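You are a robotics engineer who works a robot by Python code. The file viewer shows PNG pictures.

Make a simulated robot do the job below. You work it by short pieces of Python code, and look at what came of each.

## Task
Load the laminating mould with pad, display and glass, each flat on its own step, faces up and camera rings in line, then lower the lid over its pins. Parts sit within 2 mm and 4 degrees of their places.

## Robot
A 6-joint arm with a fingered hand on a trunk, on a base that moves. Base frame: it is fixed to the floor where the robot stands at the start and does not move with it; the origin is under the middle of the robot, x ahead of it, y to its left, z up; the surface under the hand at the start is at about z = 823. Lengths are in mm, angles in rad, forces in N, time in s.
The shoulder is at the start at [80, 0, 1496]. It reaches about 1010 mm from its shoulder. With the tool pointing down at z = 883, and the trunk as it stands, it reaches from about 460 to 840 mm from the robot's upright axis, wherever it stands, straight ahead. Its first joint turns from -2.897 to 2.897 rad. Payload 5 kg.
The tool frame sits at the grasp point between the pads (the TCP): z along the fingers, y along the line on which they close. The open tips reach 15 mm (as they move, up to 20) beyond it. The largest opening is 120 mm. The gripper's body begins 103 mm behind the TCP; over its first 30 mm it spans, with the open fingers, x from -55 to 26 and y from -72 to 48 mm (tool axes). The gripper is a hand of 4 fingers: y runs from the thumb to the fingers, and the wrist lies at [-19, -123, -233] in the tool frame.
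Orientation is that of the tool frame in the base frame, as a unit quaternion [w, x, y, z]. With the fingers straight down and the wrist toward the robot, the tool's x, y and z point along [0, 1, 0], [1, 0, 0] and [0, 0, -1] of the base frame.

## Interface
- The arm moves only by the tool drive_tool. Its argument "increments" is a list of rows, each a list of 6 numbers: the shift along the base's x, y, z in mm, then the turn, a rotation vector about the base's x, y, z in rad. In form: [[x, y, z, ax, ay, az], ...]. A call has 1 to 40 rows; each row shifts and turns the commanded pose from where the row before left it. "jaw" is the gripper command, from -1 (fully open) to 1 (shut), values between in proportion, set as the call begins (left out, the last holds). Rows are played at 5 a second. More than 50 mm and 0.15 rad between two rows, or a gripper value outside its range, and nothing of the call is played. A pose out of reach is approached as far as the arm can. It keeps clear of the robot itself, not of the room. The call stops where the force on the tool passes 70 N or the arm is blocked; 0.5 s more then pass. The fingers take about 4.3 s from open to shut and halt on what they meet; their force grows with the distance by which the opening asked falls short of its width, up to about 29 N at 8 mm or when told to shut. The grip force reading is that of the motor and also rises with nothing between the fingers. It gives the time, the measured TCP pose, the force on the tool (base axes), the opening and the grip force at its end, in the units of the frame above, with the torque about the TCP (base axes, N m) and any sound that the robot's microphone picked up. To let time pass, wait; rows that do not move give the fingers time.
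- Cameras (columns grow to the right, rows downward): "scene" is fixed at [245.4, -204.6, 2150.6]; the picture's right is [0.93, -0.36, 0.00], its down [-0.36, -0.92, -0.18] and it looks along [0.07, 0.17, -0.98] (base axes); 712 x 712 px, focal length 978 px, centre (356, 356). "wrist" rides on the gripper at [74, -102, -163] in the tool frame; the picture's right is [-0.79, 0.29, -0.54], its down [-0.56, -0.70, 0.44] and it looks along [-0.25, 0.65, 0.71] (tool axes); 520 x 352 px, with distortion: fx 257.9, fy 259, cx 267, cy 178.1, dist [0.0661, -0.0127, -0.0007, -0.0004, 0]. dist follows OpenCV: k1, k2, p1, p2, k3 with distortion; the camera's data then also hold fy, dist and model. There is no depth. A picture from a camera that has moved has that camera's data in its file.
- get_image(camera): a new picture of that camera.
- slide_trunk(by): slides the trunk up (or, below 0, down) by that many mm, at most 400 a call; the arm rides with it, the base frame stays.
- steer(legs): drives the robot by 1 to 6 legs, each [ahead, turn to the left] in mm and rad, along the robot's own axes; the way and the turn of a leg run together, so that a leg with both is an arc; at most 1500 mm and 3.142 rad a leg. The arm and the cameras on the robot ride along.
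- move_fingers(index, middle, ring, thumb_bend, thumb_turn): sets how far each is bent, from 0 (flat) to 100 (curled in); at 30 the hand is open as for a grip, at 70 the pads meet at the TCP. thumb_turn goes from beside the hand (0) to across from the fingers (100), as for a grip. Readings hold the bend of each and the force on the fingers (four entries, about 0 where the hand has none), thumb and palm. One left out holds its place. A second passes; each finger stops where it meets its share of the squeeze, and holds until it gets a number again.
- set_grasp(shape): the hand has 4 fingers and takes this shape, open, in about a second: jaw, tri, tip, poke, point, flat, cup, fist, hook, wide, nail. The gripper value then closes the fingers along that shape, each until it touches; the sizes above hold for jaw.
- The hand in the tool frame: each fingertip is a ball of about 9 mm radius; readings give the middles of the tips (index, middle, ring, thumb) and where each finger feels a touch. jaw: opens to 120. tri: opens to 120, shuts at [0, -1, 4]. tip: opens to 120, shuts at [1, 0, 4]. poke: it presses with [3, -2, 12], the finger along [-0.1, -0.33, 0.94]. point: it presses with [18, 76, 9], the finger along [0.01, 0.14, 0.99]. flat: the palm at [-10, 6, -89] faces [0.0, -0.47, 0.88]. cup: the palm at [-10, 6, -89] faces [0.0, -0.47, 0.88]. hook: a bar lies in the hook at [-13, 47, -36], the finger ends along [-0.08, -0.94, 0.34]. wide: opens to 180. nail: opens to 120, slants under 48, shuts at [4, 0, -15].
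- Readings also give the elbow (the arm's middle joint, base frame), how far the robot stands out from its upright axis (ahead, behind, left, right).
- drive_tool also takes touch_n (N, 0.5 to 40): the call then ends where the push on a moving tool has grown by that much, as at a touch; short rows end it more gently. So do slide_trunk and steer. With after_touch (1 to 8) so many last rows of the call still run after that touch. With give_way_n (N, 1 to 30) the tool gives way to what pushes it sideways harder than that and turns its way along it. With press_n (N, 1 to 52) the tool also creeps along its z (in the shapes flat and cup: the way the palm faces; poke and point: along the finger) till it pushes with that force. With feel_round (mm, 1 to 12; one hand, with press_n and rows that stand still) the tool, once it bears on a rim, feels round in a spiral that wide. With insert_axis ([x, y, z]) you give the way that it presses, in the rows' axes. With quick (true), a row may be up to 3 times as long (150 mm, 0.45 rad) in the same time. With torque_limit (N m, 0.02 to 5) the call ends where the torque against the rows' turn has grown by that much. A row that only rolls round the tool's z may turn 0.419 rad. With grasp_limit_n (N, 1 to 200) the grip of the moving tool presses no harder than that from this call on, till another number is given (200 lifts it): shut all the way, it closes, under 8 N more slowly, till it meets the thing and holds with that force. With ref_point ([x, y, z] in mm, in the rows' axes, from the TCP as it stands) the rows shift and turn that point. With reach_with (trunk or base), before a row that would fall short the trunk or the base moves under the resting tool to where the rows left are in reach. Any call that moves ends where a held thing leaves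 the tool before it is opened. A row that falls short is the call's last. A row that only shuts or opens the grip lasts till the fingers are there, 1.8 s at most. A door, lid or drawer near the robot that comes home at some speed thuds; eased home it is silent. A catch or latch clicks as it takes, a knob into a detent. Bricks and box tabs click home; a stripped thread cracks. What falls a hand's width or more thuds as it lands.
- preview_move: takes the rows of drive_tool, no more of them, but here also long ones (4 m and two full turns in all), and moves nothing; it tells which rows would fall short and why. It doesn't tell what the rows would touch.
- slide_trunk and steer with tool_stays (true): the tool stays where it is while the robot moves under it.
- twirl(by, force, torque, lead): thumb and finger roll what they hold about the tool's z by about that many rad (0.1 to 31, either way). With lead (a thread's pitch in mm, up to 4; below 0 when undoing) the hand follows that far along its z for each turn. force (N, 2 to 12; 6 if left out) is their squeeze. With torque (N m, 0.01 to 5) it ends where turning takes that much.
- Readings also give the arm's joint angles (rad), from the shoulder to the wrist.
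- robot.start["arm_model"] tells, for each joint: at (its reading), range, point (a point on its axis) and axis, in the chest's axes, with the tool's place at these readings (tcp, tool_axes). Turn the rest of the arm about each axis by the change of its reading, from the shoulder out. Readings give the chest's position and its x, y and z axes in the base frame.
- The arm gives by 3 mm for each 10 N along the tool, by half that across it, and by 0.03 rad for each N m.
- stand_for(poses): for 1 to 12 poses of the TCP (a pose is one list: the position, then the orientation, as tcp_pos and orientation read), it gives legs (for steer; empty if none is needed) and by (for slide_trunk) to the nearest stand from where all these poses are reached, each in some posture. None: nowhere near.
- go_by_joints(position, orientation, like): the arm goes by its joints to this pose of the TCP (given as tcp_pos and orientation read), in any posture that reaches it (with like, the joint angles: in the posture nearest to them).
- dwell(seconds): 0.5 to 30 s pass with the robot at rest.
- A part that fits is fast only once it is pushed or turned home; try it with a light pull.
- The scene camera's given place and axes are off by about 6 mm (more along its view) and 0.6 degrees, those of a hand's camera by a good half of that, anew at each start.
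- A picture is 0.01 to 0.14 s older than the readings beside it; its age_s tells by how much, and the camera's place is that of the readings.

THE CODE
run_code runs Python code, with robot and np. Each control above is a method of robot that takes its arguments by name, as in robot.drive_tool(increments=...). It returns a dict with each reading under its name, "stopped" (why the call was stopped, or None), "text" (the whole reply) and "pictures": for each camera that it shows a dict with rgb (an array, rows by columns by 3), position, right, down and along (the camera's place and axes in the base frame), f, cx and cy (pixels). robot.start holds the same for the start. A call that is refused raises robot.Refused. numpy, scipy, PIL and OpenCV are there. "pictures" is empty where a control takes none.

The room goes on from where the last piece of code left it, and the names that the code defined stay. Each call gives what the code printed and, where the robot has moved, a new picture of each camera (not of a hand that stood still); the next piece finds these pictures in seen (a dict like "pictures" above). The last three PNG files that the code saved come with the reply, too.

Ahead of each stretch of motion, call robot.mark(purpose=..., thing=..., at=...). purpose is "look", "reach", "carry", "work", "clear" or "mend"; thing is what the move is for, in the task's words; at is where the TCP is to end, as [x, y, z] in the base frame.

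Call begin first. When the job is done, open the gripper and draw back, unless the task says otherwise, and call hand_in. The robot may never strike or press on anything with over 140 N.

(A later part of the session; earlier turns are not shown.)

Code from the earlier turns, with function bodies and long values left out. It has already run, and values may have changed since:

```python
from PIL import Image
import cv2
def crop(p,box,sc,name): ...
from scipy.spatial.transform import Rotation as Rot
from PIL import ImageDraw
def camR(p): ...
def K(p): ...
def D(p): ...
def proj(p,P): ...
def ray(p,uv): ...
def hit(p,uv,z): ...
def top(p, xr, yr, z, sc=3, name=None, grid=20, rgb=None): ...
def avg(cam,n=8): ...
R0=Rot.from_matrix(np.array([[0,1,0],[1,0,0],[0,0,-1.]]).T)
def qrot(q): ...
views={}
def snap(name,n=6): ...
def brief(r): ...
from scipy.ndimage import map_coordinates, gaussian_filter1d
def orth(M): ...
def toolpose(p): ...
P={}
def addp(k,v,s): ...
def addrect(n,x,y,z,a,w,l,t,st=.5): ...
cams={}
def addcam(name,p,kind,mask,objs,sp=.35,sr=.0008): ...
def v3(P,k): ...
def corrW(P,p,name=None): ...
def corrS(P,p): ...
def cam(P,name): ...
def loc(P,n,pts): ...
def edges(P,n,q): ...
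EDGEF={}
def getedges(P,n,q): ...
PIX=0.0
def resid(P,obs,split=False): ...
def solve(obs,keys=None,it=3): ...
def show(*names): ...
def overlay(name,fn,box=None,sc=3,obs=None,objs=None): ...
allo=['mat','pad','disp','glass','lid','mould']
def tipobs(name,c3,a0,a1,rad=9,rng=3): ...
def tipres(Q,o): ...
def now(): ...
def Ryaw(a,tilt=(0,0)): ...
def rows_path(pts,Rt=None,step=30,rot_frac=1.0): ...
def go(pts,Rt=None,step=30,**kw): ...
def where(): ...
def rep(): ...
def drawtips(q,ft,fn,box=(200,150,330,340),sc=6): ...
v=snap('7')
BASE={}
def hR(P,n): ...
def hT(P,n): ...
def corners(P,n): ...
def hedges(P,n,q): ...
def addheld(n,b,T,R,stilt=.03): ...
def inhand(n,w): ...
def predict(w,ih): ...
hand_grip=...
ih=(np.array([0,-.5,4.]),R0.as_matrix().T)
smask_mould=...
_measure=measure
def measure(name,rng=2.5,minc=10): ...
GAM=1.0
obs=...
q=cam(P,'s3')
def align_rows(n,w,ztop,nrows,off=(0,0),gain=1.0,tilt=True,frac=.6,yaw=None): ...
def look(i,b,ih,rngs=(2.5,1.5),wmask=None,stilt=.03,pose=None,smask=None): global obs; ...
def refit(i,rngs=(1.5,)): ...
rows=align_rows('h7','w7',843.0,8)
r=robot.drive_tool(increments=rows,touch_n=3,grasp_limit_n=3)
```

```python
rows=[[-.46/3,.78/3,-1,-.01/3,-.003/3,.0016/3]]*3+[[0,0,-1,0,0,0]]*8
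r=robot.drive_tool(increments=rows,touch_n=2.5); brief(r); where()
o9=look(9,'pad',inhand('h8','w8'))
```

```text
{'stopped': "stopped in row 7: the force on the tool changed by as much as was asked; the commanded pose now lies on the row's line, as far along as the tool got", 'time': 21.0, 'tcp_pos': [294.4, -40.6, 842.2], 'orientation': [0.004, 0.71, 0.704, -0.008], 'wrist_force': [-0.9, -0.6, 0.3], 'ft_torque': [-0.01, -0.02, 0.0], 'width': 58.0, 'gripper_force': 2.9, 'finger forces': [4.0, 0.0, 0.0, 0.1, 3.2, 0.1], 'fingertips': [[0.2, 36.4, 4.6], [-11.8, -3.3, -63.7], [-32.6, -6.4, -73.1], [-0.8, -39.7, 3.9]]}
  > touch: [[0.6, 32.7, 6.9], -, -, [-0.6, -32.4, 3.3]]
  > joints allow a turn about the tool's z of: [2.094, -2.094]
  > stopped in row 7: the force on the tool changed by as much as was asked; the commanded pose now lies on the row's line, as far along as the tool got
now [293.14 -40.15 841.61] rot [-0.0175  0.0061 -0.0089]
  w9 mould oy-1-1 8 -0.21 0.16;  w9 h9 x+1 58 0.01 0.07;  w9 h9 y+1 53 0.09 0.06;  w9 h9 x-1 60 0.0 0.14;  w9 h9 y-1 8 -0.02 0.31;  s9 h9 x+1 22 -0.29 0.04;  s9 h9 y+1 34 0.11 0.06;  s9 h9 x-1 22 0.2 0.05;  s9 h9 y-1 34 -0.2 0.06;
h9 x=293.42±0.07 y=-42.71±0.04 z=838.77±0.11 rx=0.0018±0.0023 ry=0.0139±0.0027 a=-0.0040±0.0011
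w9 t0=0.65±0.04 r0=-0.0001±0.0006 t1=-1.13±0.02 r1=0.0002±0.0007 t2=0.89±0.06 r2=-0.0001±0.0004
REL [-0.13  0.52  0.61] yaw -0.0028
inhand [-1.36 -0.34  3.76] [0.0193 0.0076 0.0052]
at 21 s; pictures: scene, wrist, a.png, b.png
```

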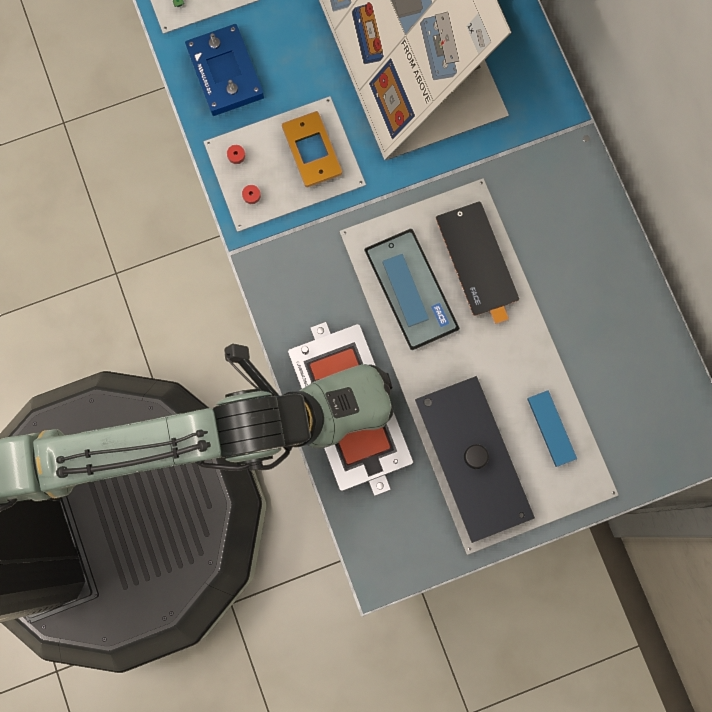

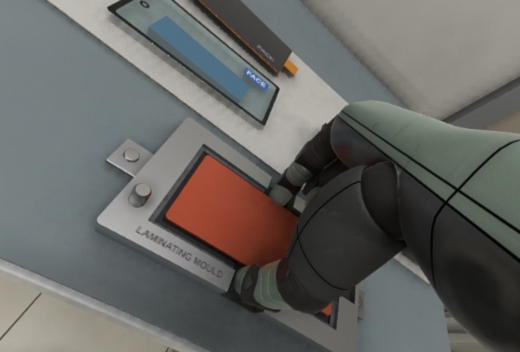

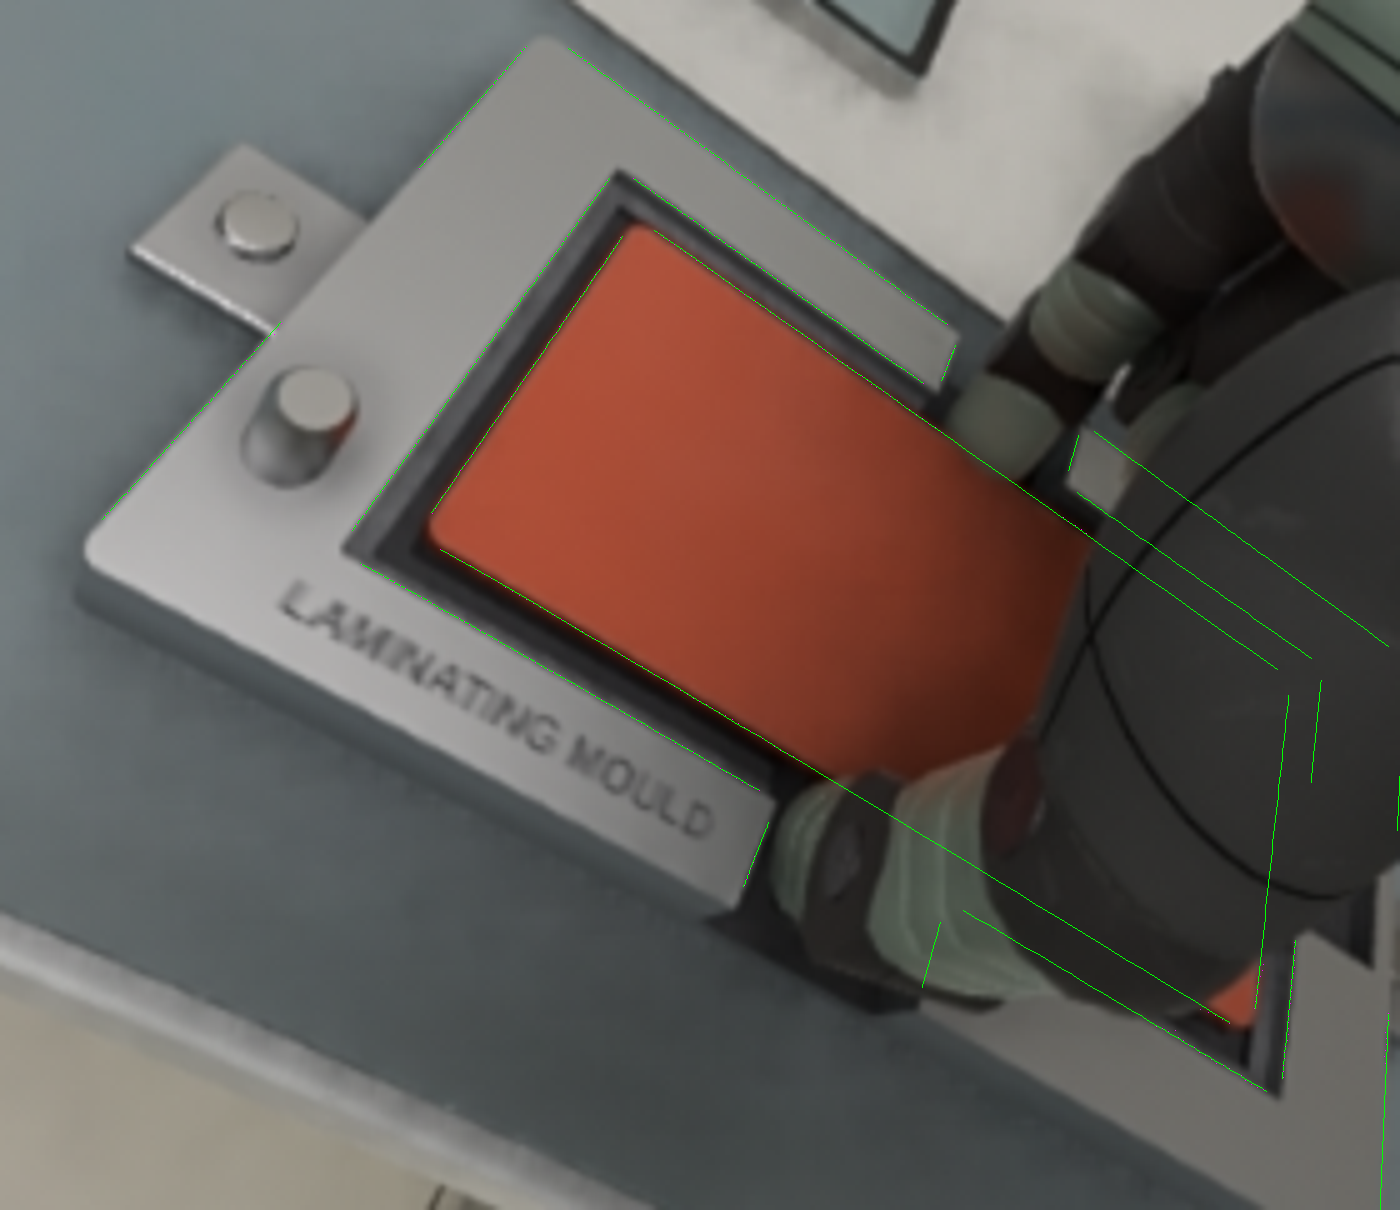

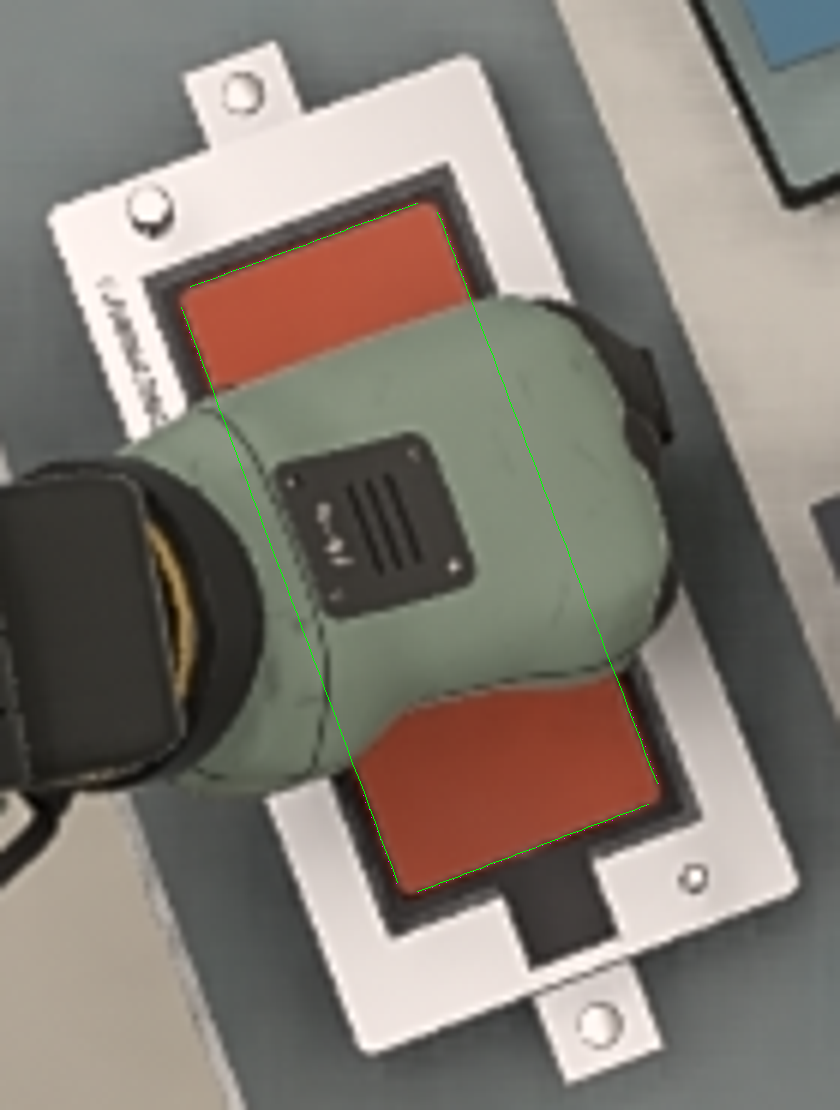

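```python
def plotprof(items,fn,xr):
    Wd,Hh=1400,220; im=Image.new('RGB',(Wd,Hh*len(items)),'white'); d=ImageDraw.Draw(im)
    for i,(lab,s,val) in enumerate(items):
        X=(s-xr[0])/(xr[1]-xr[0])*Wd
        for g in np.arange(np.ceil(xr[0]),xr[1]): x=(g-xr[0])/(xr[1]-xr[0])*Wd; d.line([x,i*Hh,x,(i+1)*Hh],fill=(220,220,220)); d.text((x,(i+1)*Hh-12),str(int(g)),fill='black')
        val=np.minimum(val,130); Y=(i+1)*Hh-15-(val-val.min())/(val.max()-val.min())*(Hh-30); d.line(list(zip(X,Y)),fill='red',width=2); d.text((5,i*Hh+3),lab,fill='blue')
    im.save(fn)
def prof(name,axis,sgn,span,s):
    q=cam(P,name); u=np.linspace(*span,40); Sg,U=np.meshgrid(s*sgn,u); pts=np.stack([U,Sg,0*U] if axis=='y' else [Sg,U,0*U],-1); uv=proj(q,loc(P,'mould',pts))
    val=map_coordinates(q['f32'].mean(-1),[uv[...,1],uv[...,0]],order=3).mean(0); i=1 if axis=='y' else 0
    c=hT(P,'mould'); slope=sgn*(c[i]+sgn*s.mean()-q['position'][i])/(q['position'][2]-c[2])
    return (f'{name} {axis}{sgn:+d} slope {slope:.3f}',s,val)
s=np.arange(64,84,.05)
plotprof([prof('s3','y',1,(-20,20),s),prof('s1','y',-1,(-27,-14),s),prof('s1','y',-1,(14,27),s),prof('w7','y',1,(-30,-22),s),prof('w7','y',-1,(-32,-30),s),prof('w1','y',1,(5,25),s)],'a.png',(64,84))
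s=np.arange(22,42,.05)
plotprof([prof('s3','x',1,(20,60),s),prof('s3','x',-1,(20,60),s),prof('w1','x',1,(20,60),s),prof('w7','x',-1,(25,60),s),prof('w9','x',1,(30,60),s)],'b.png',(22,42))
```

```text
at 21 s; pictures: a.png, b.png
```

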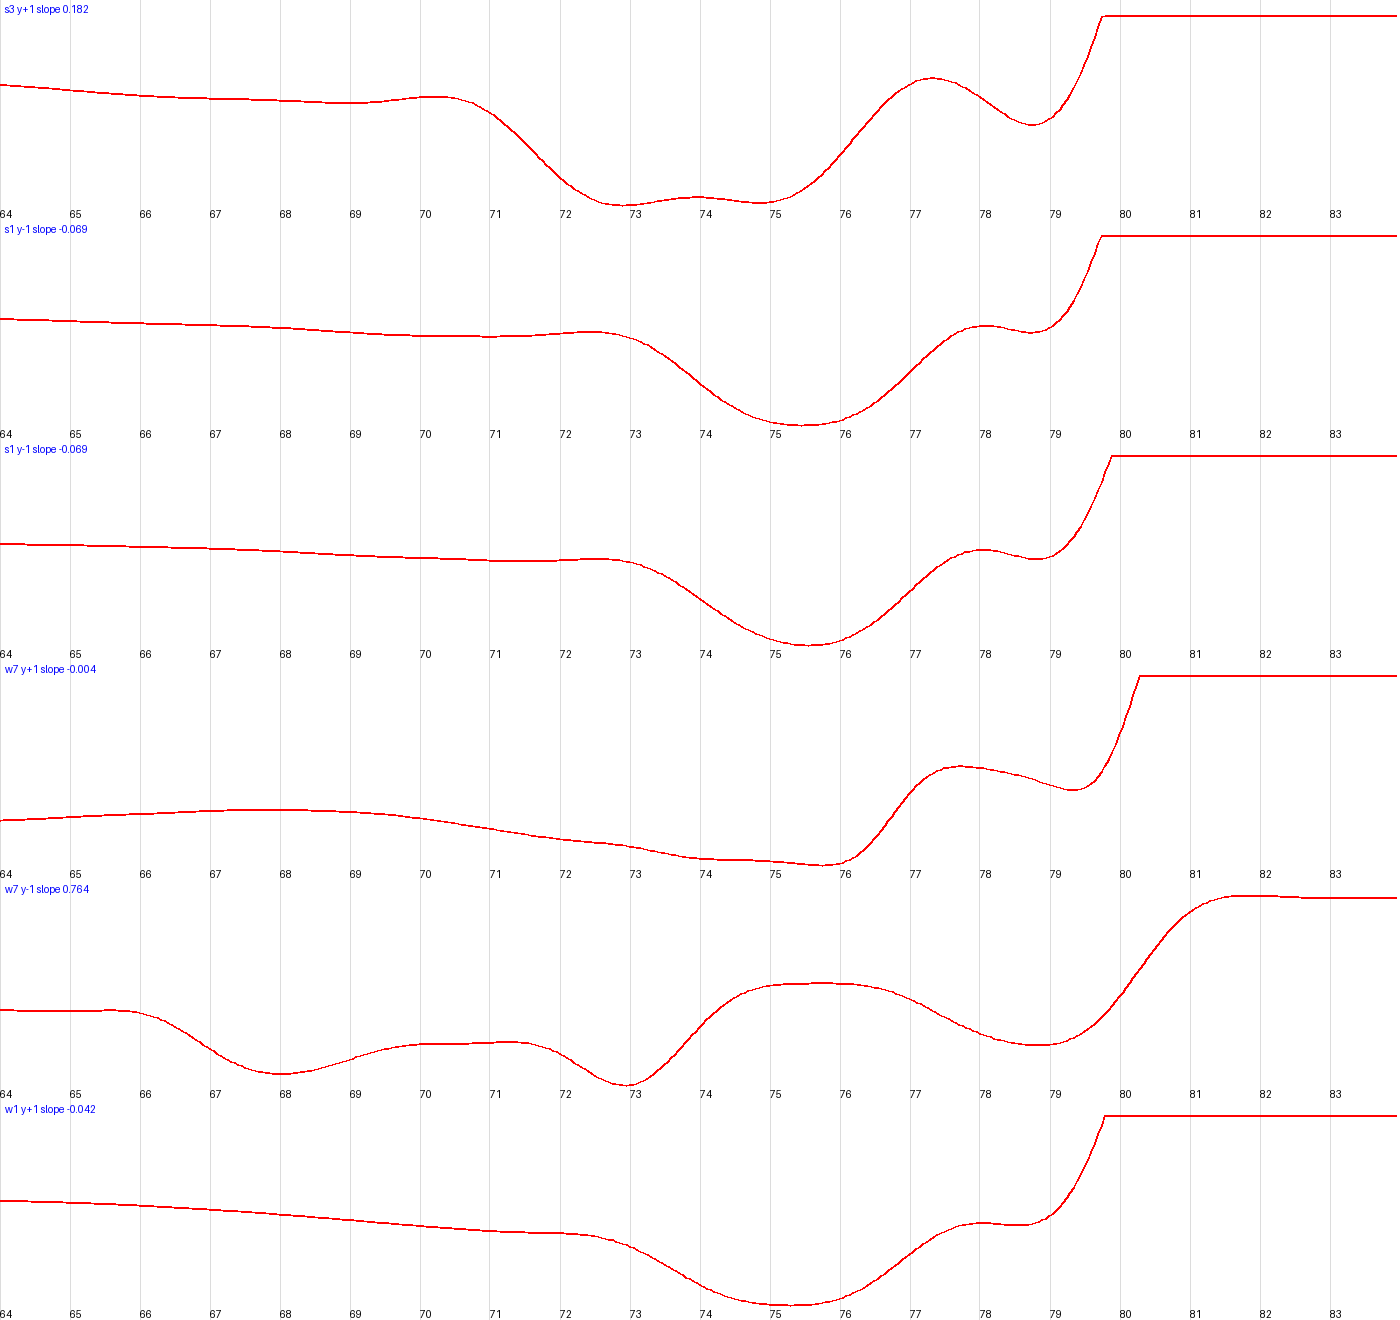

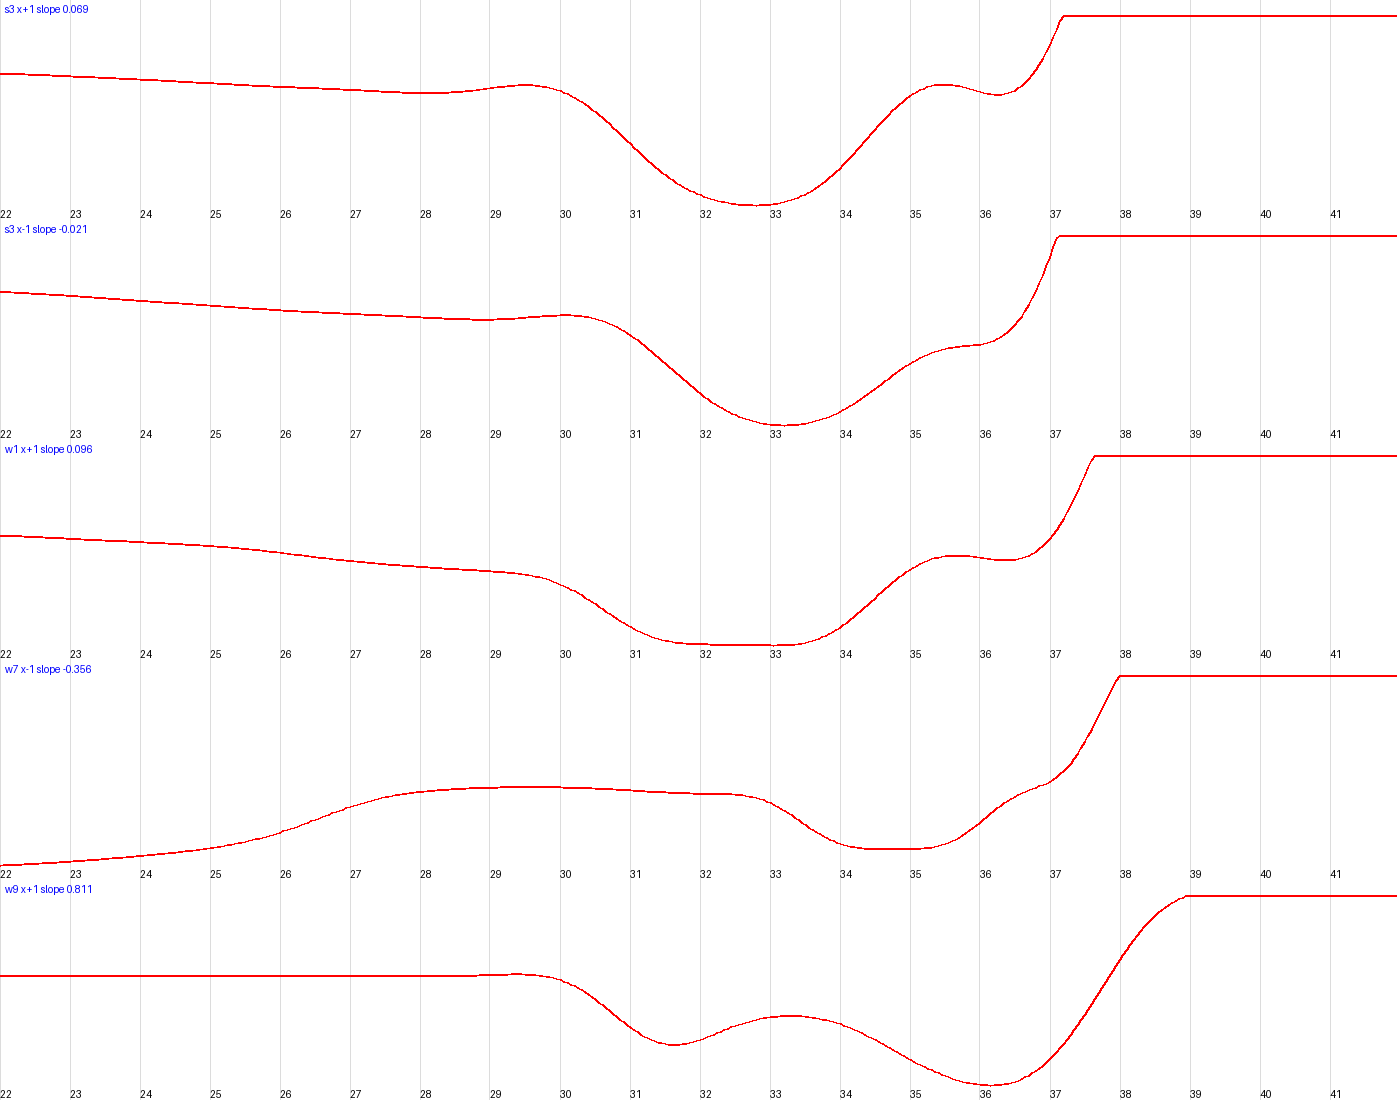

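```python
r=robot.drive_tool(increments=[[0,-.25,.3,0,0,.0015],[0,-.25,0,0,0,.0015]],grasp_limit_n=1.6); brief(r); where()
o10=look(10,'pad',inhand('h9','w9'))
```

```text
{'stopped': None, 'time': 21.9, 'tcp_pos': [294.4, -40.5, 842.4], 'orientation': [0.004, 0.71, 0.704, -0.009], 'wrist_force': [-0.9, 1.0, 0.7], 'ft_torque': [0.03, -0.04, 0.0], 'width': 58.2, 'gripper_force': 1.6, 'finger forces': [3.2, 0.0, 0.0, 0.0, 2.3, 0.1], 'fingertips': [[0.1, 38.4, 4.7], [-11.7, -3.9, -61.0], [-33.2, -7.8, -69.9], [-0.8, -39.7, 3.9]]}
  > touch: [[1.0, 33.1, 7.9], -, -, [0.7, -32.4, 3.7]]
  > joints allow a turn about the tool's z of: [2.094, -2.094]
now [293.12 -40.05 841.83] rot [-0.0176  0.0068 -0.0089]
  w10 h10 x+1 59 0.0 0.06;  w10 h10 y+1 53 0.1 0.07;  w10 h10 x-1 59 -0.0 0.16;  w10 h10 y-1 7 0.0 0.2;  s10 h10 x+1 22 -0.28 0.06;  s10 h10 y+1 34 0.02 0.05;  s10 h10 x-1 22 0.23 0.06;  s10 h10 y-1 34 -0.29 0.06;
h10 x=293.26±0.07 y=-42.58±0.04 z=838.73±0.11 rx=0.0078±0.0022 ry=0.0127±0.0028 a=0.0012±0.0011
w10 t0=0.63±0.04 r0=-0.0000±0.0006 t1=-1.18±0.02 r1=0.0002±0.0007 t2=0.84±0.06 r2=-0.0001±0.0004
REL [-0.29  0.65  0.58] yaw 0.0024
inhand [-1.28 -0.45  3.97] [0.0253 0.0057 0.0103]
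at 22 s; pictures: scene, wrist, a.png, b.png
```

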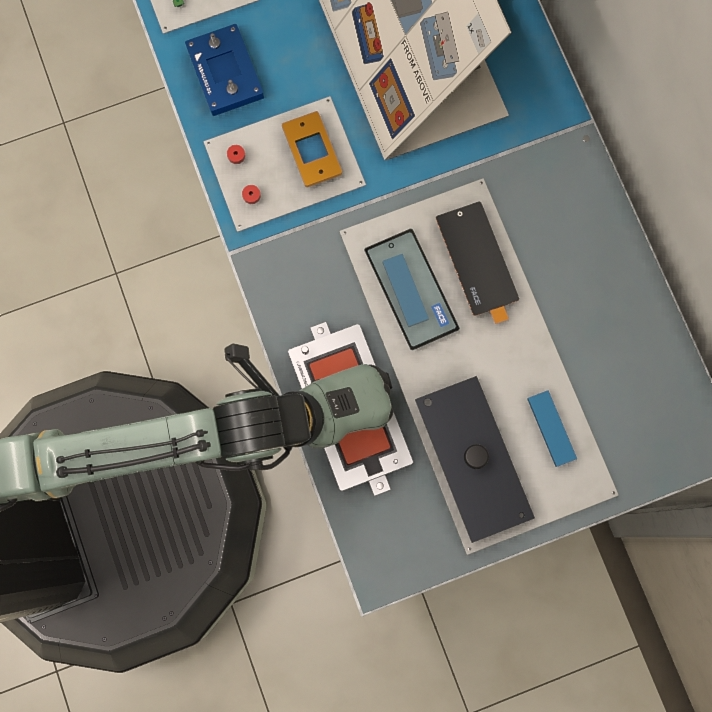

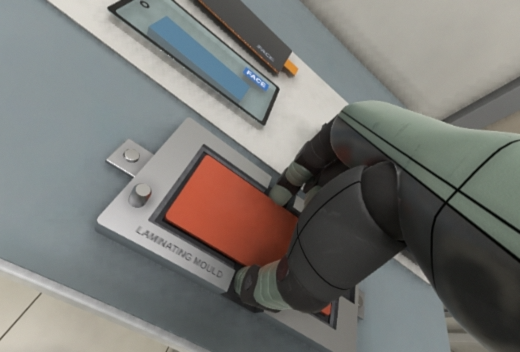

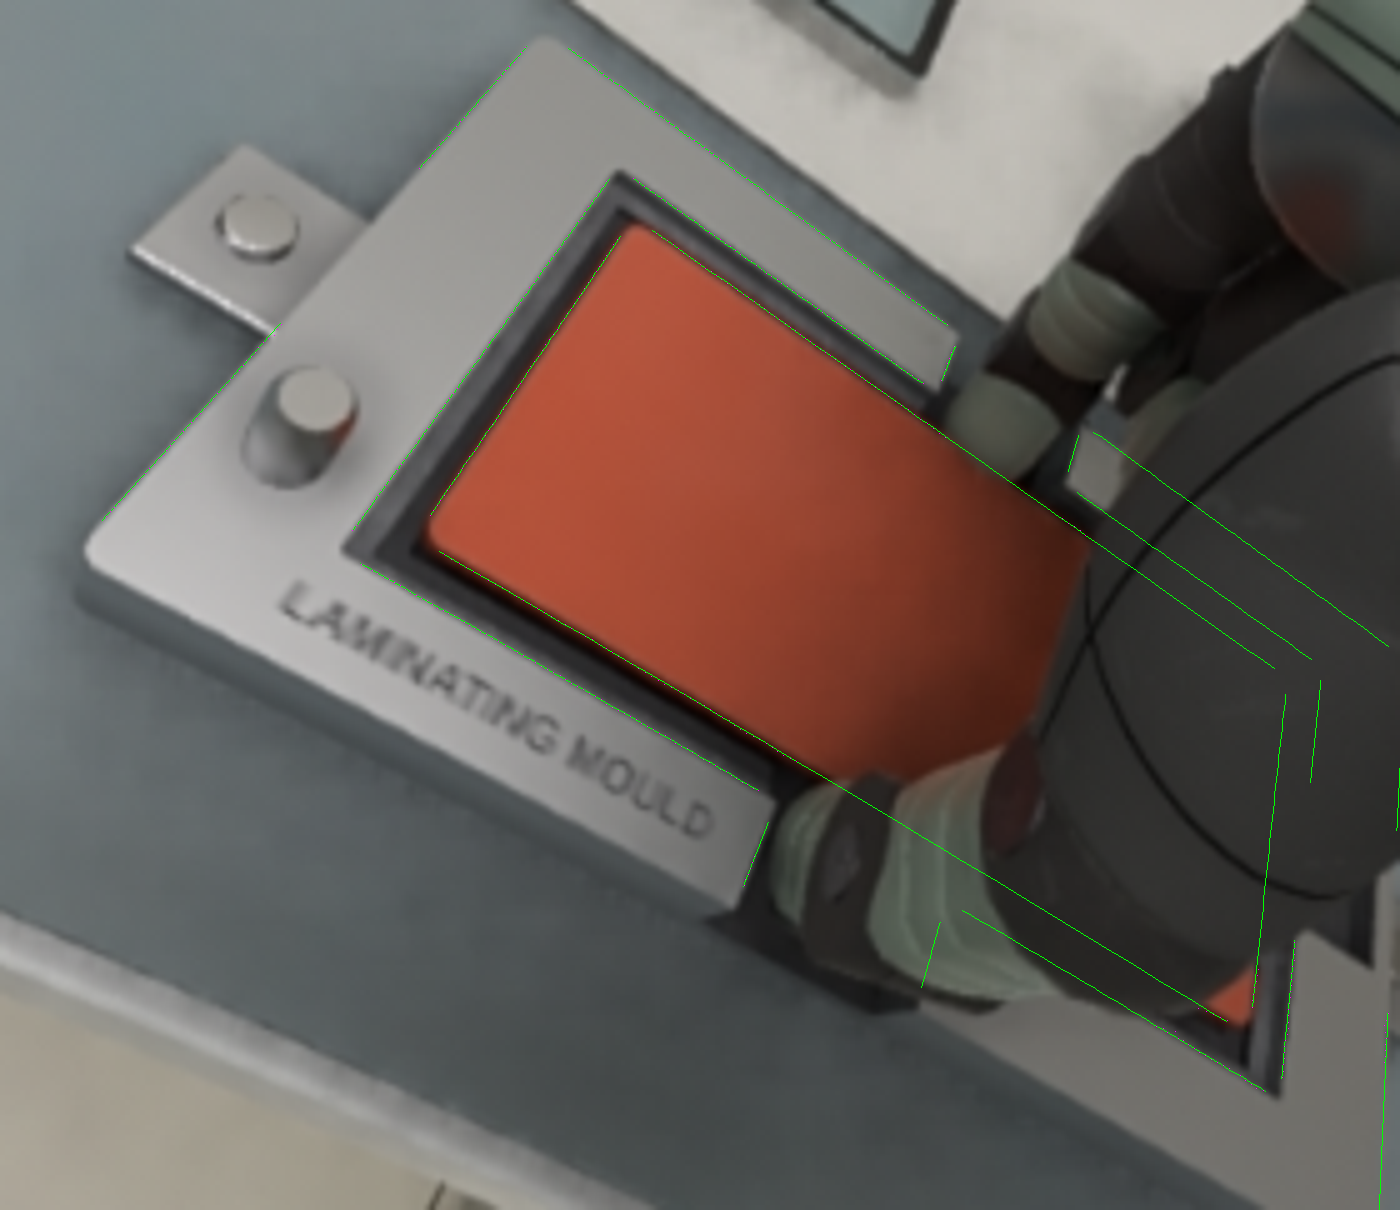

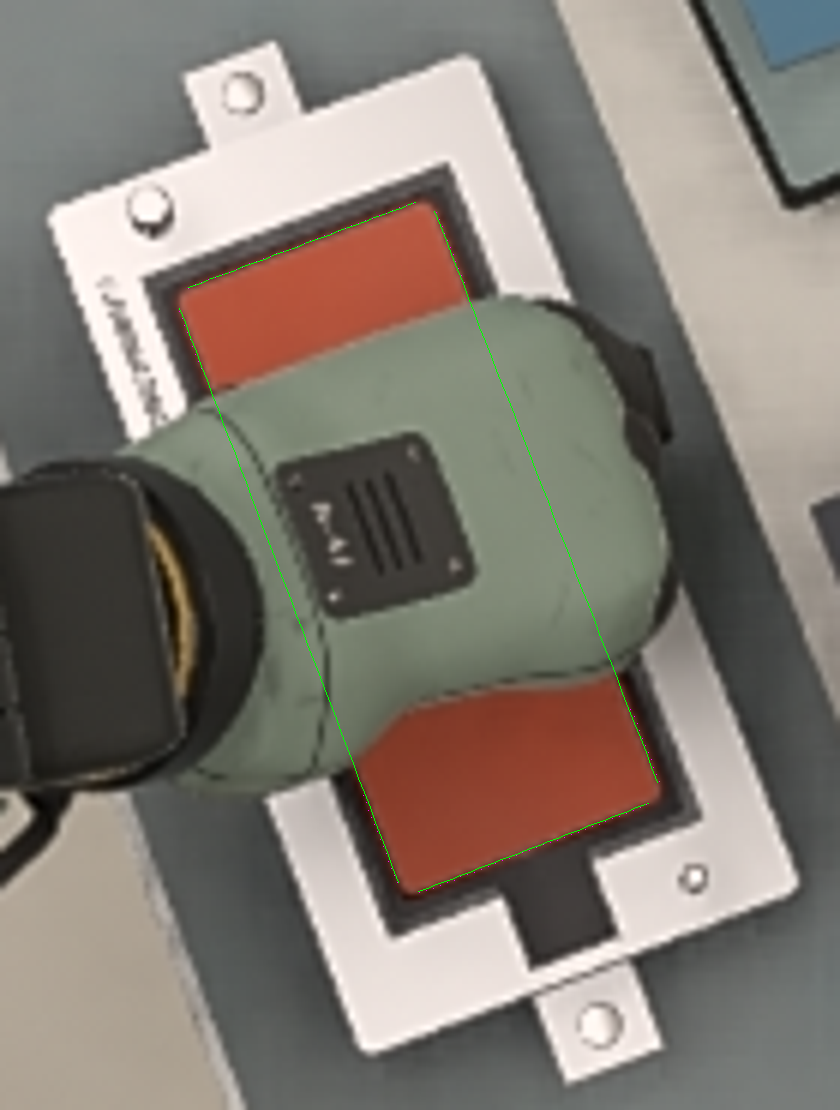

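```python
r=robot.drive_tool(increments=[[0.05,-.15,.45,0,0,-.001],[0.05,-.15,.45,0,0,-.001]]); brief(r); where()
o11=look(11,'pad',inhand('h10','w10'))
```

```text
{'stopped': None, 'time': 22.5, 'tcp_pos': [292.9, -43.4, 843.0], 'orientation': [0.004, 0.71, 0.704, -0.009], 'wrist_force': [0.2, 0.3, -0.3], 'ft_torque': [0.01, 0.0, -0.03], 'width': 58.2, 'gripper_force': 1.2, 'finger forces': [2.0, 0.1, 0.0, 0.1, 2.1, 0.1], 'fingertips': [[0.1, 38.4, 4.7], [-11.4, -4.0, -60.5], [-33.2, -7.4, -68.6], [-0.8, -39.7, 3.9]]}
  > touch: [[0.5, 30.2, 5.1], -, -, [-0.3, -32.0, 3.0]]
  > joints allow a turn about the tool's z of: [2.094, -2.094]
now [293.54 -42.22 843.3 ] rot [-0.0182  0.0076 -0.0095]
  w11 h11 x+1 58 -0.01 0.06;  w11 h11 y+1 53 0.01 0.07;  w11 h11 x-1 60 0.0 0.13;  w11 h11 y-1 7 0.01 0.24;  s11 h11 x+1 22 -0.32 0.02;  s11 h11 y+1 34 0.19 0.06;  s11 h11 x-1 22 0.18 0.07;  s11 h11 y-1 34 -0.2 0.06;
h11 x=292.85±0.07 y=-43.49±0.04 z=839.38±0.11 rx=0.0106±0.0023 ry=0.0161±0.0028 a=0.0001±0.0011
w11 t0=-0.24±0.04 r0=0.0009±0.0006 t1=0.04±0.02 r1=0.0001±0.0007 t2=0.02±0.06 r2=0.0006±0.0004
REL [-0.69 -0.27  1.23] yaw 0.0013
inhand [-1.25 -0.41  3.97] [0.0279 0.0084 0.0092]
at 23 s; pictures: scene, wrist, a.png, b.png
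```

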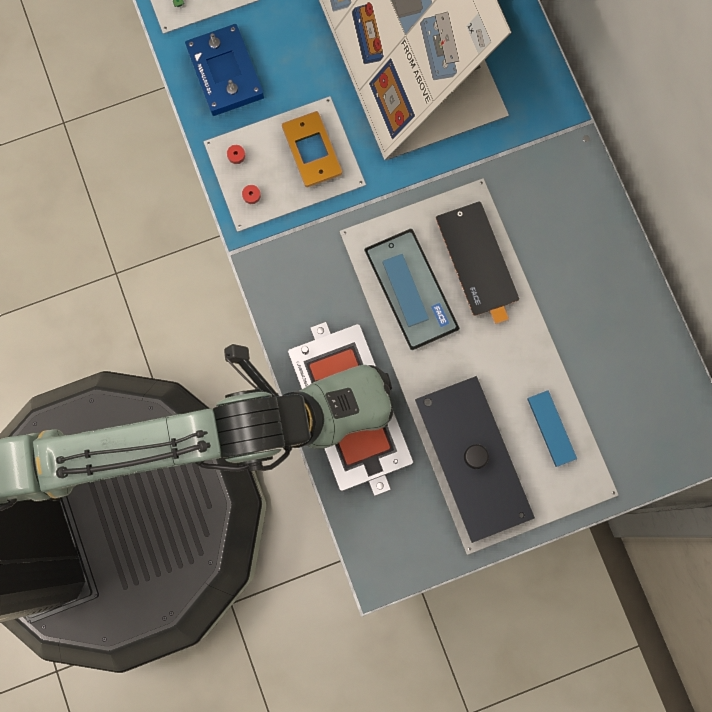

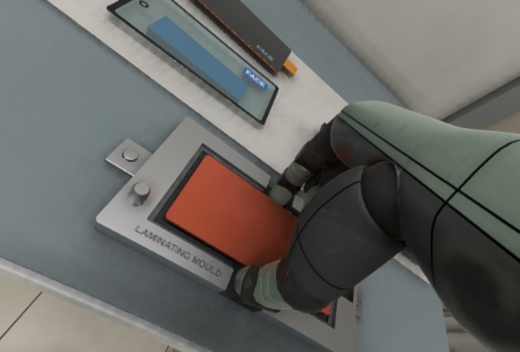

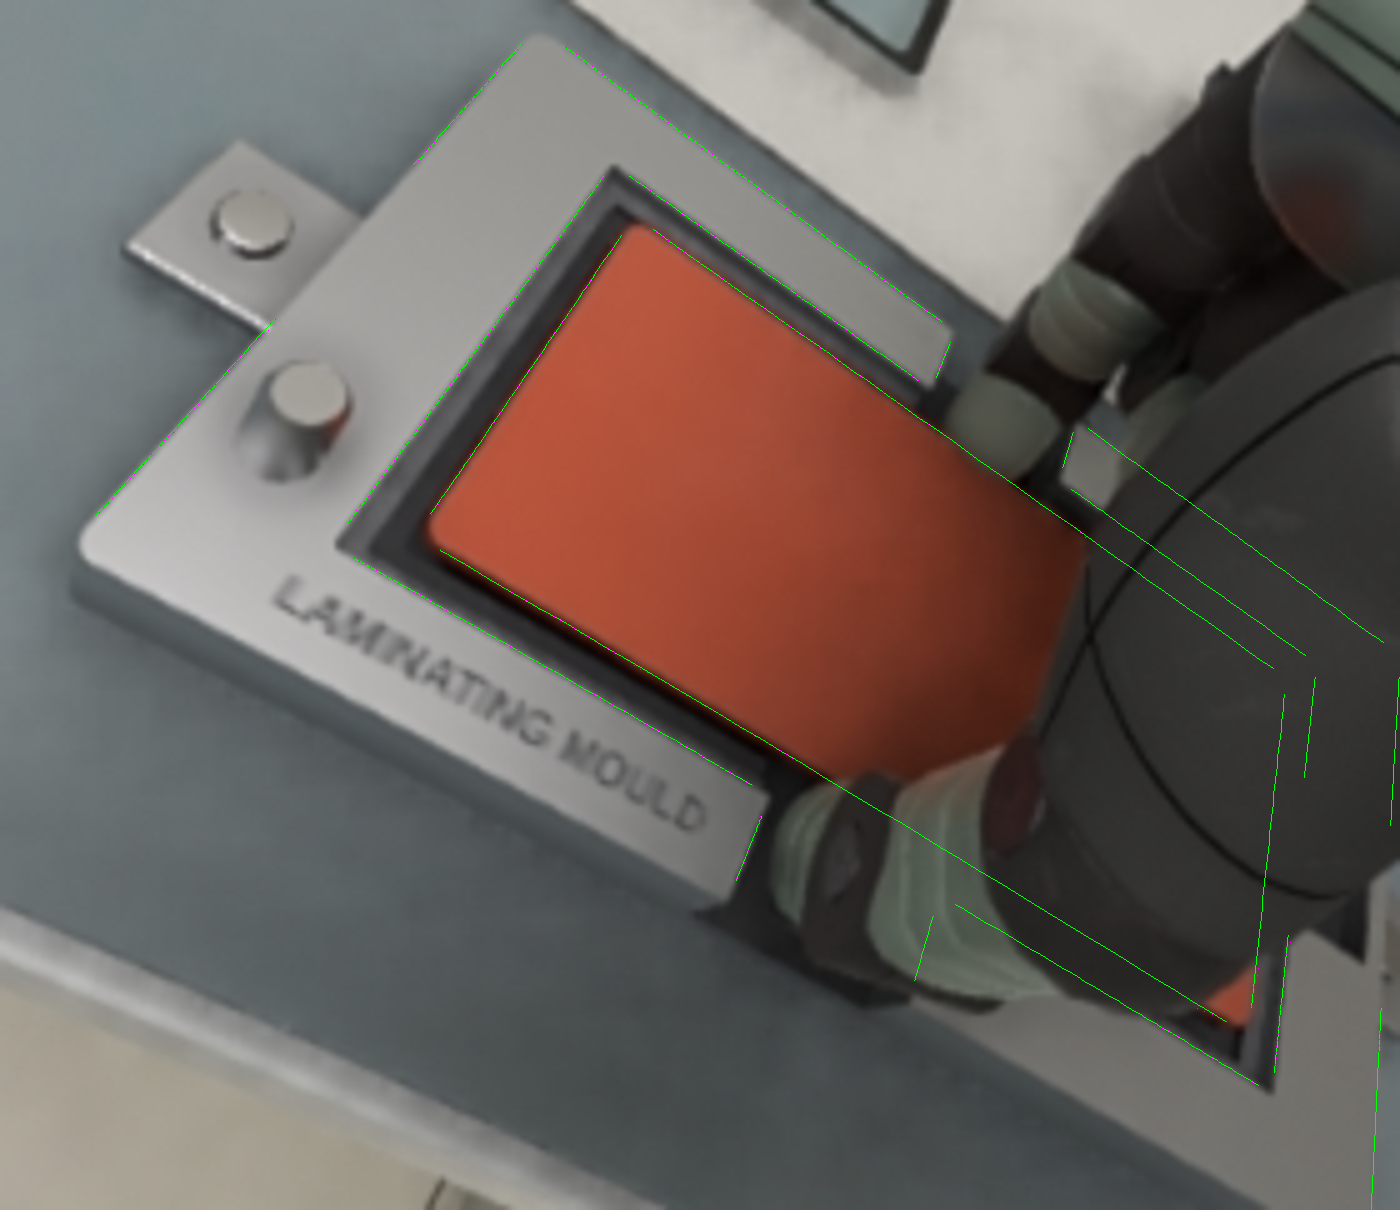

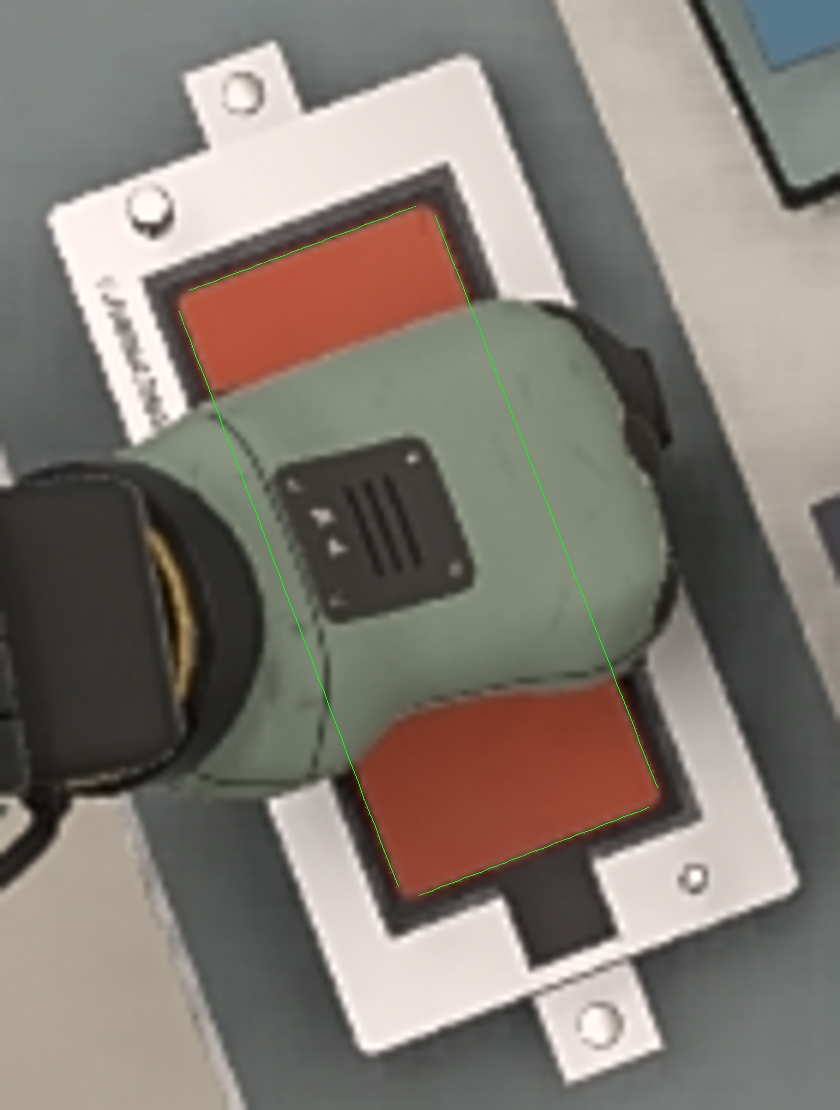

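```python
r=robot.drive_tool(increments=[[0.65,.27,-.15,0,0,0]]); brief(r); where()
o12=look(12,'pad',inhand('h11','w11'))
d=hT(P,'h12')-hT(P,'mould')
if max(abs(d[0]),abs(d[1]))<.3:
    robot.mark(purpose="clear",thing="pad",at=[294,-42,843])
    r=robot.drive_tool(increments=[[0]*6]*2,jaw=-0.13); brief(r); where()
    o13=look(13,'pad',None,pose=(hT(P,'mould')+[0,0,-6],np.eye(3)))
```

```text
{'stopped': None, 'time': 23.0, 'tcp_pos': [294.2, -41.7, 844.6], 'orientation': [0.005, 0.71, 0.704, -0.008], 'wrist_force': [-0.4, 0.2, 0.5], 'ft_torque': [0.0, -0.01, 0.0], 'width': 58.2, 'gripper_force': 1.4, 'finger forces': [2.1, 0.0, 0.0, 0.0, 2.1, 0.0], 'fingertips': [[0.1, 38.4, 4.7], [-11.4, -4.0, -60.5], [-33.2, -7.4, -68.6], [-0.8, -39.7, 3.9]]}
  > touch: [[0.5, 30.0, 5.3], -, -, [-0.7, -32.6, 4.3]]
  > joints allow a turn about the tool's z of: [2.094, -2.094]
now [295.05 -42.17 844.61] rot [-0.0188  0.0059 -0.0091]
  w12 h12 x+1 59 0.0 0.08;  w12 h12 y+1 53 0.1 0.08;  w12 h12 x-1 60 -0.0 0.1;  w12 h12 y-1 7 0.02 0.26;  s12 h12 x+1 22 -0.24 0.05;  s12 h12 y+1 34 0.09 0.05;  s12 h12 x-1 21 0.27 0.06;  s12 h12 y-1 34 -0.2 0.06;
h12 x=294.29±0.07 y=-43.02±0.04 z=839.31±0.11 rx=0.0097±0.0023 ry=0.0164±0.0027 a=-0.0006±0.0011
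w12 t0=-0.33±0.04 r0=0.0005±0.0006 t1=0.50±0.02 r1=0.0008±0.0007 t2=-1.26±0.05 r2=0.0002±0.0004
REL [0.74 0.2  1.16] yaw 0.0006
inhand [-1.29 -0.4   4.07] [0.0279 0.0097 0.0085]
at 23 s; pictures: scene, wrist, a.png, b.png
```

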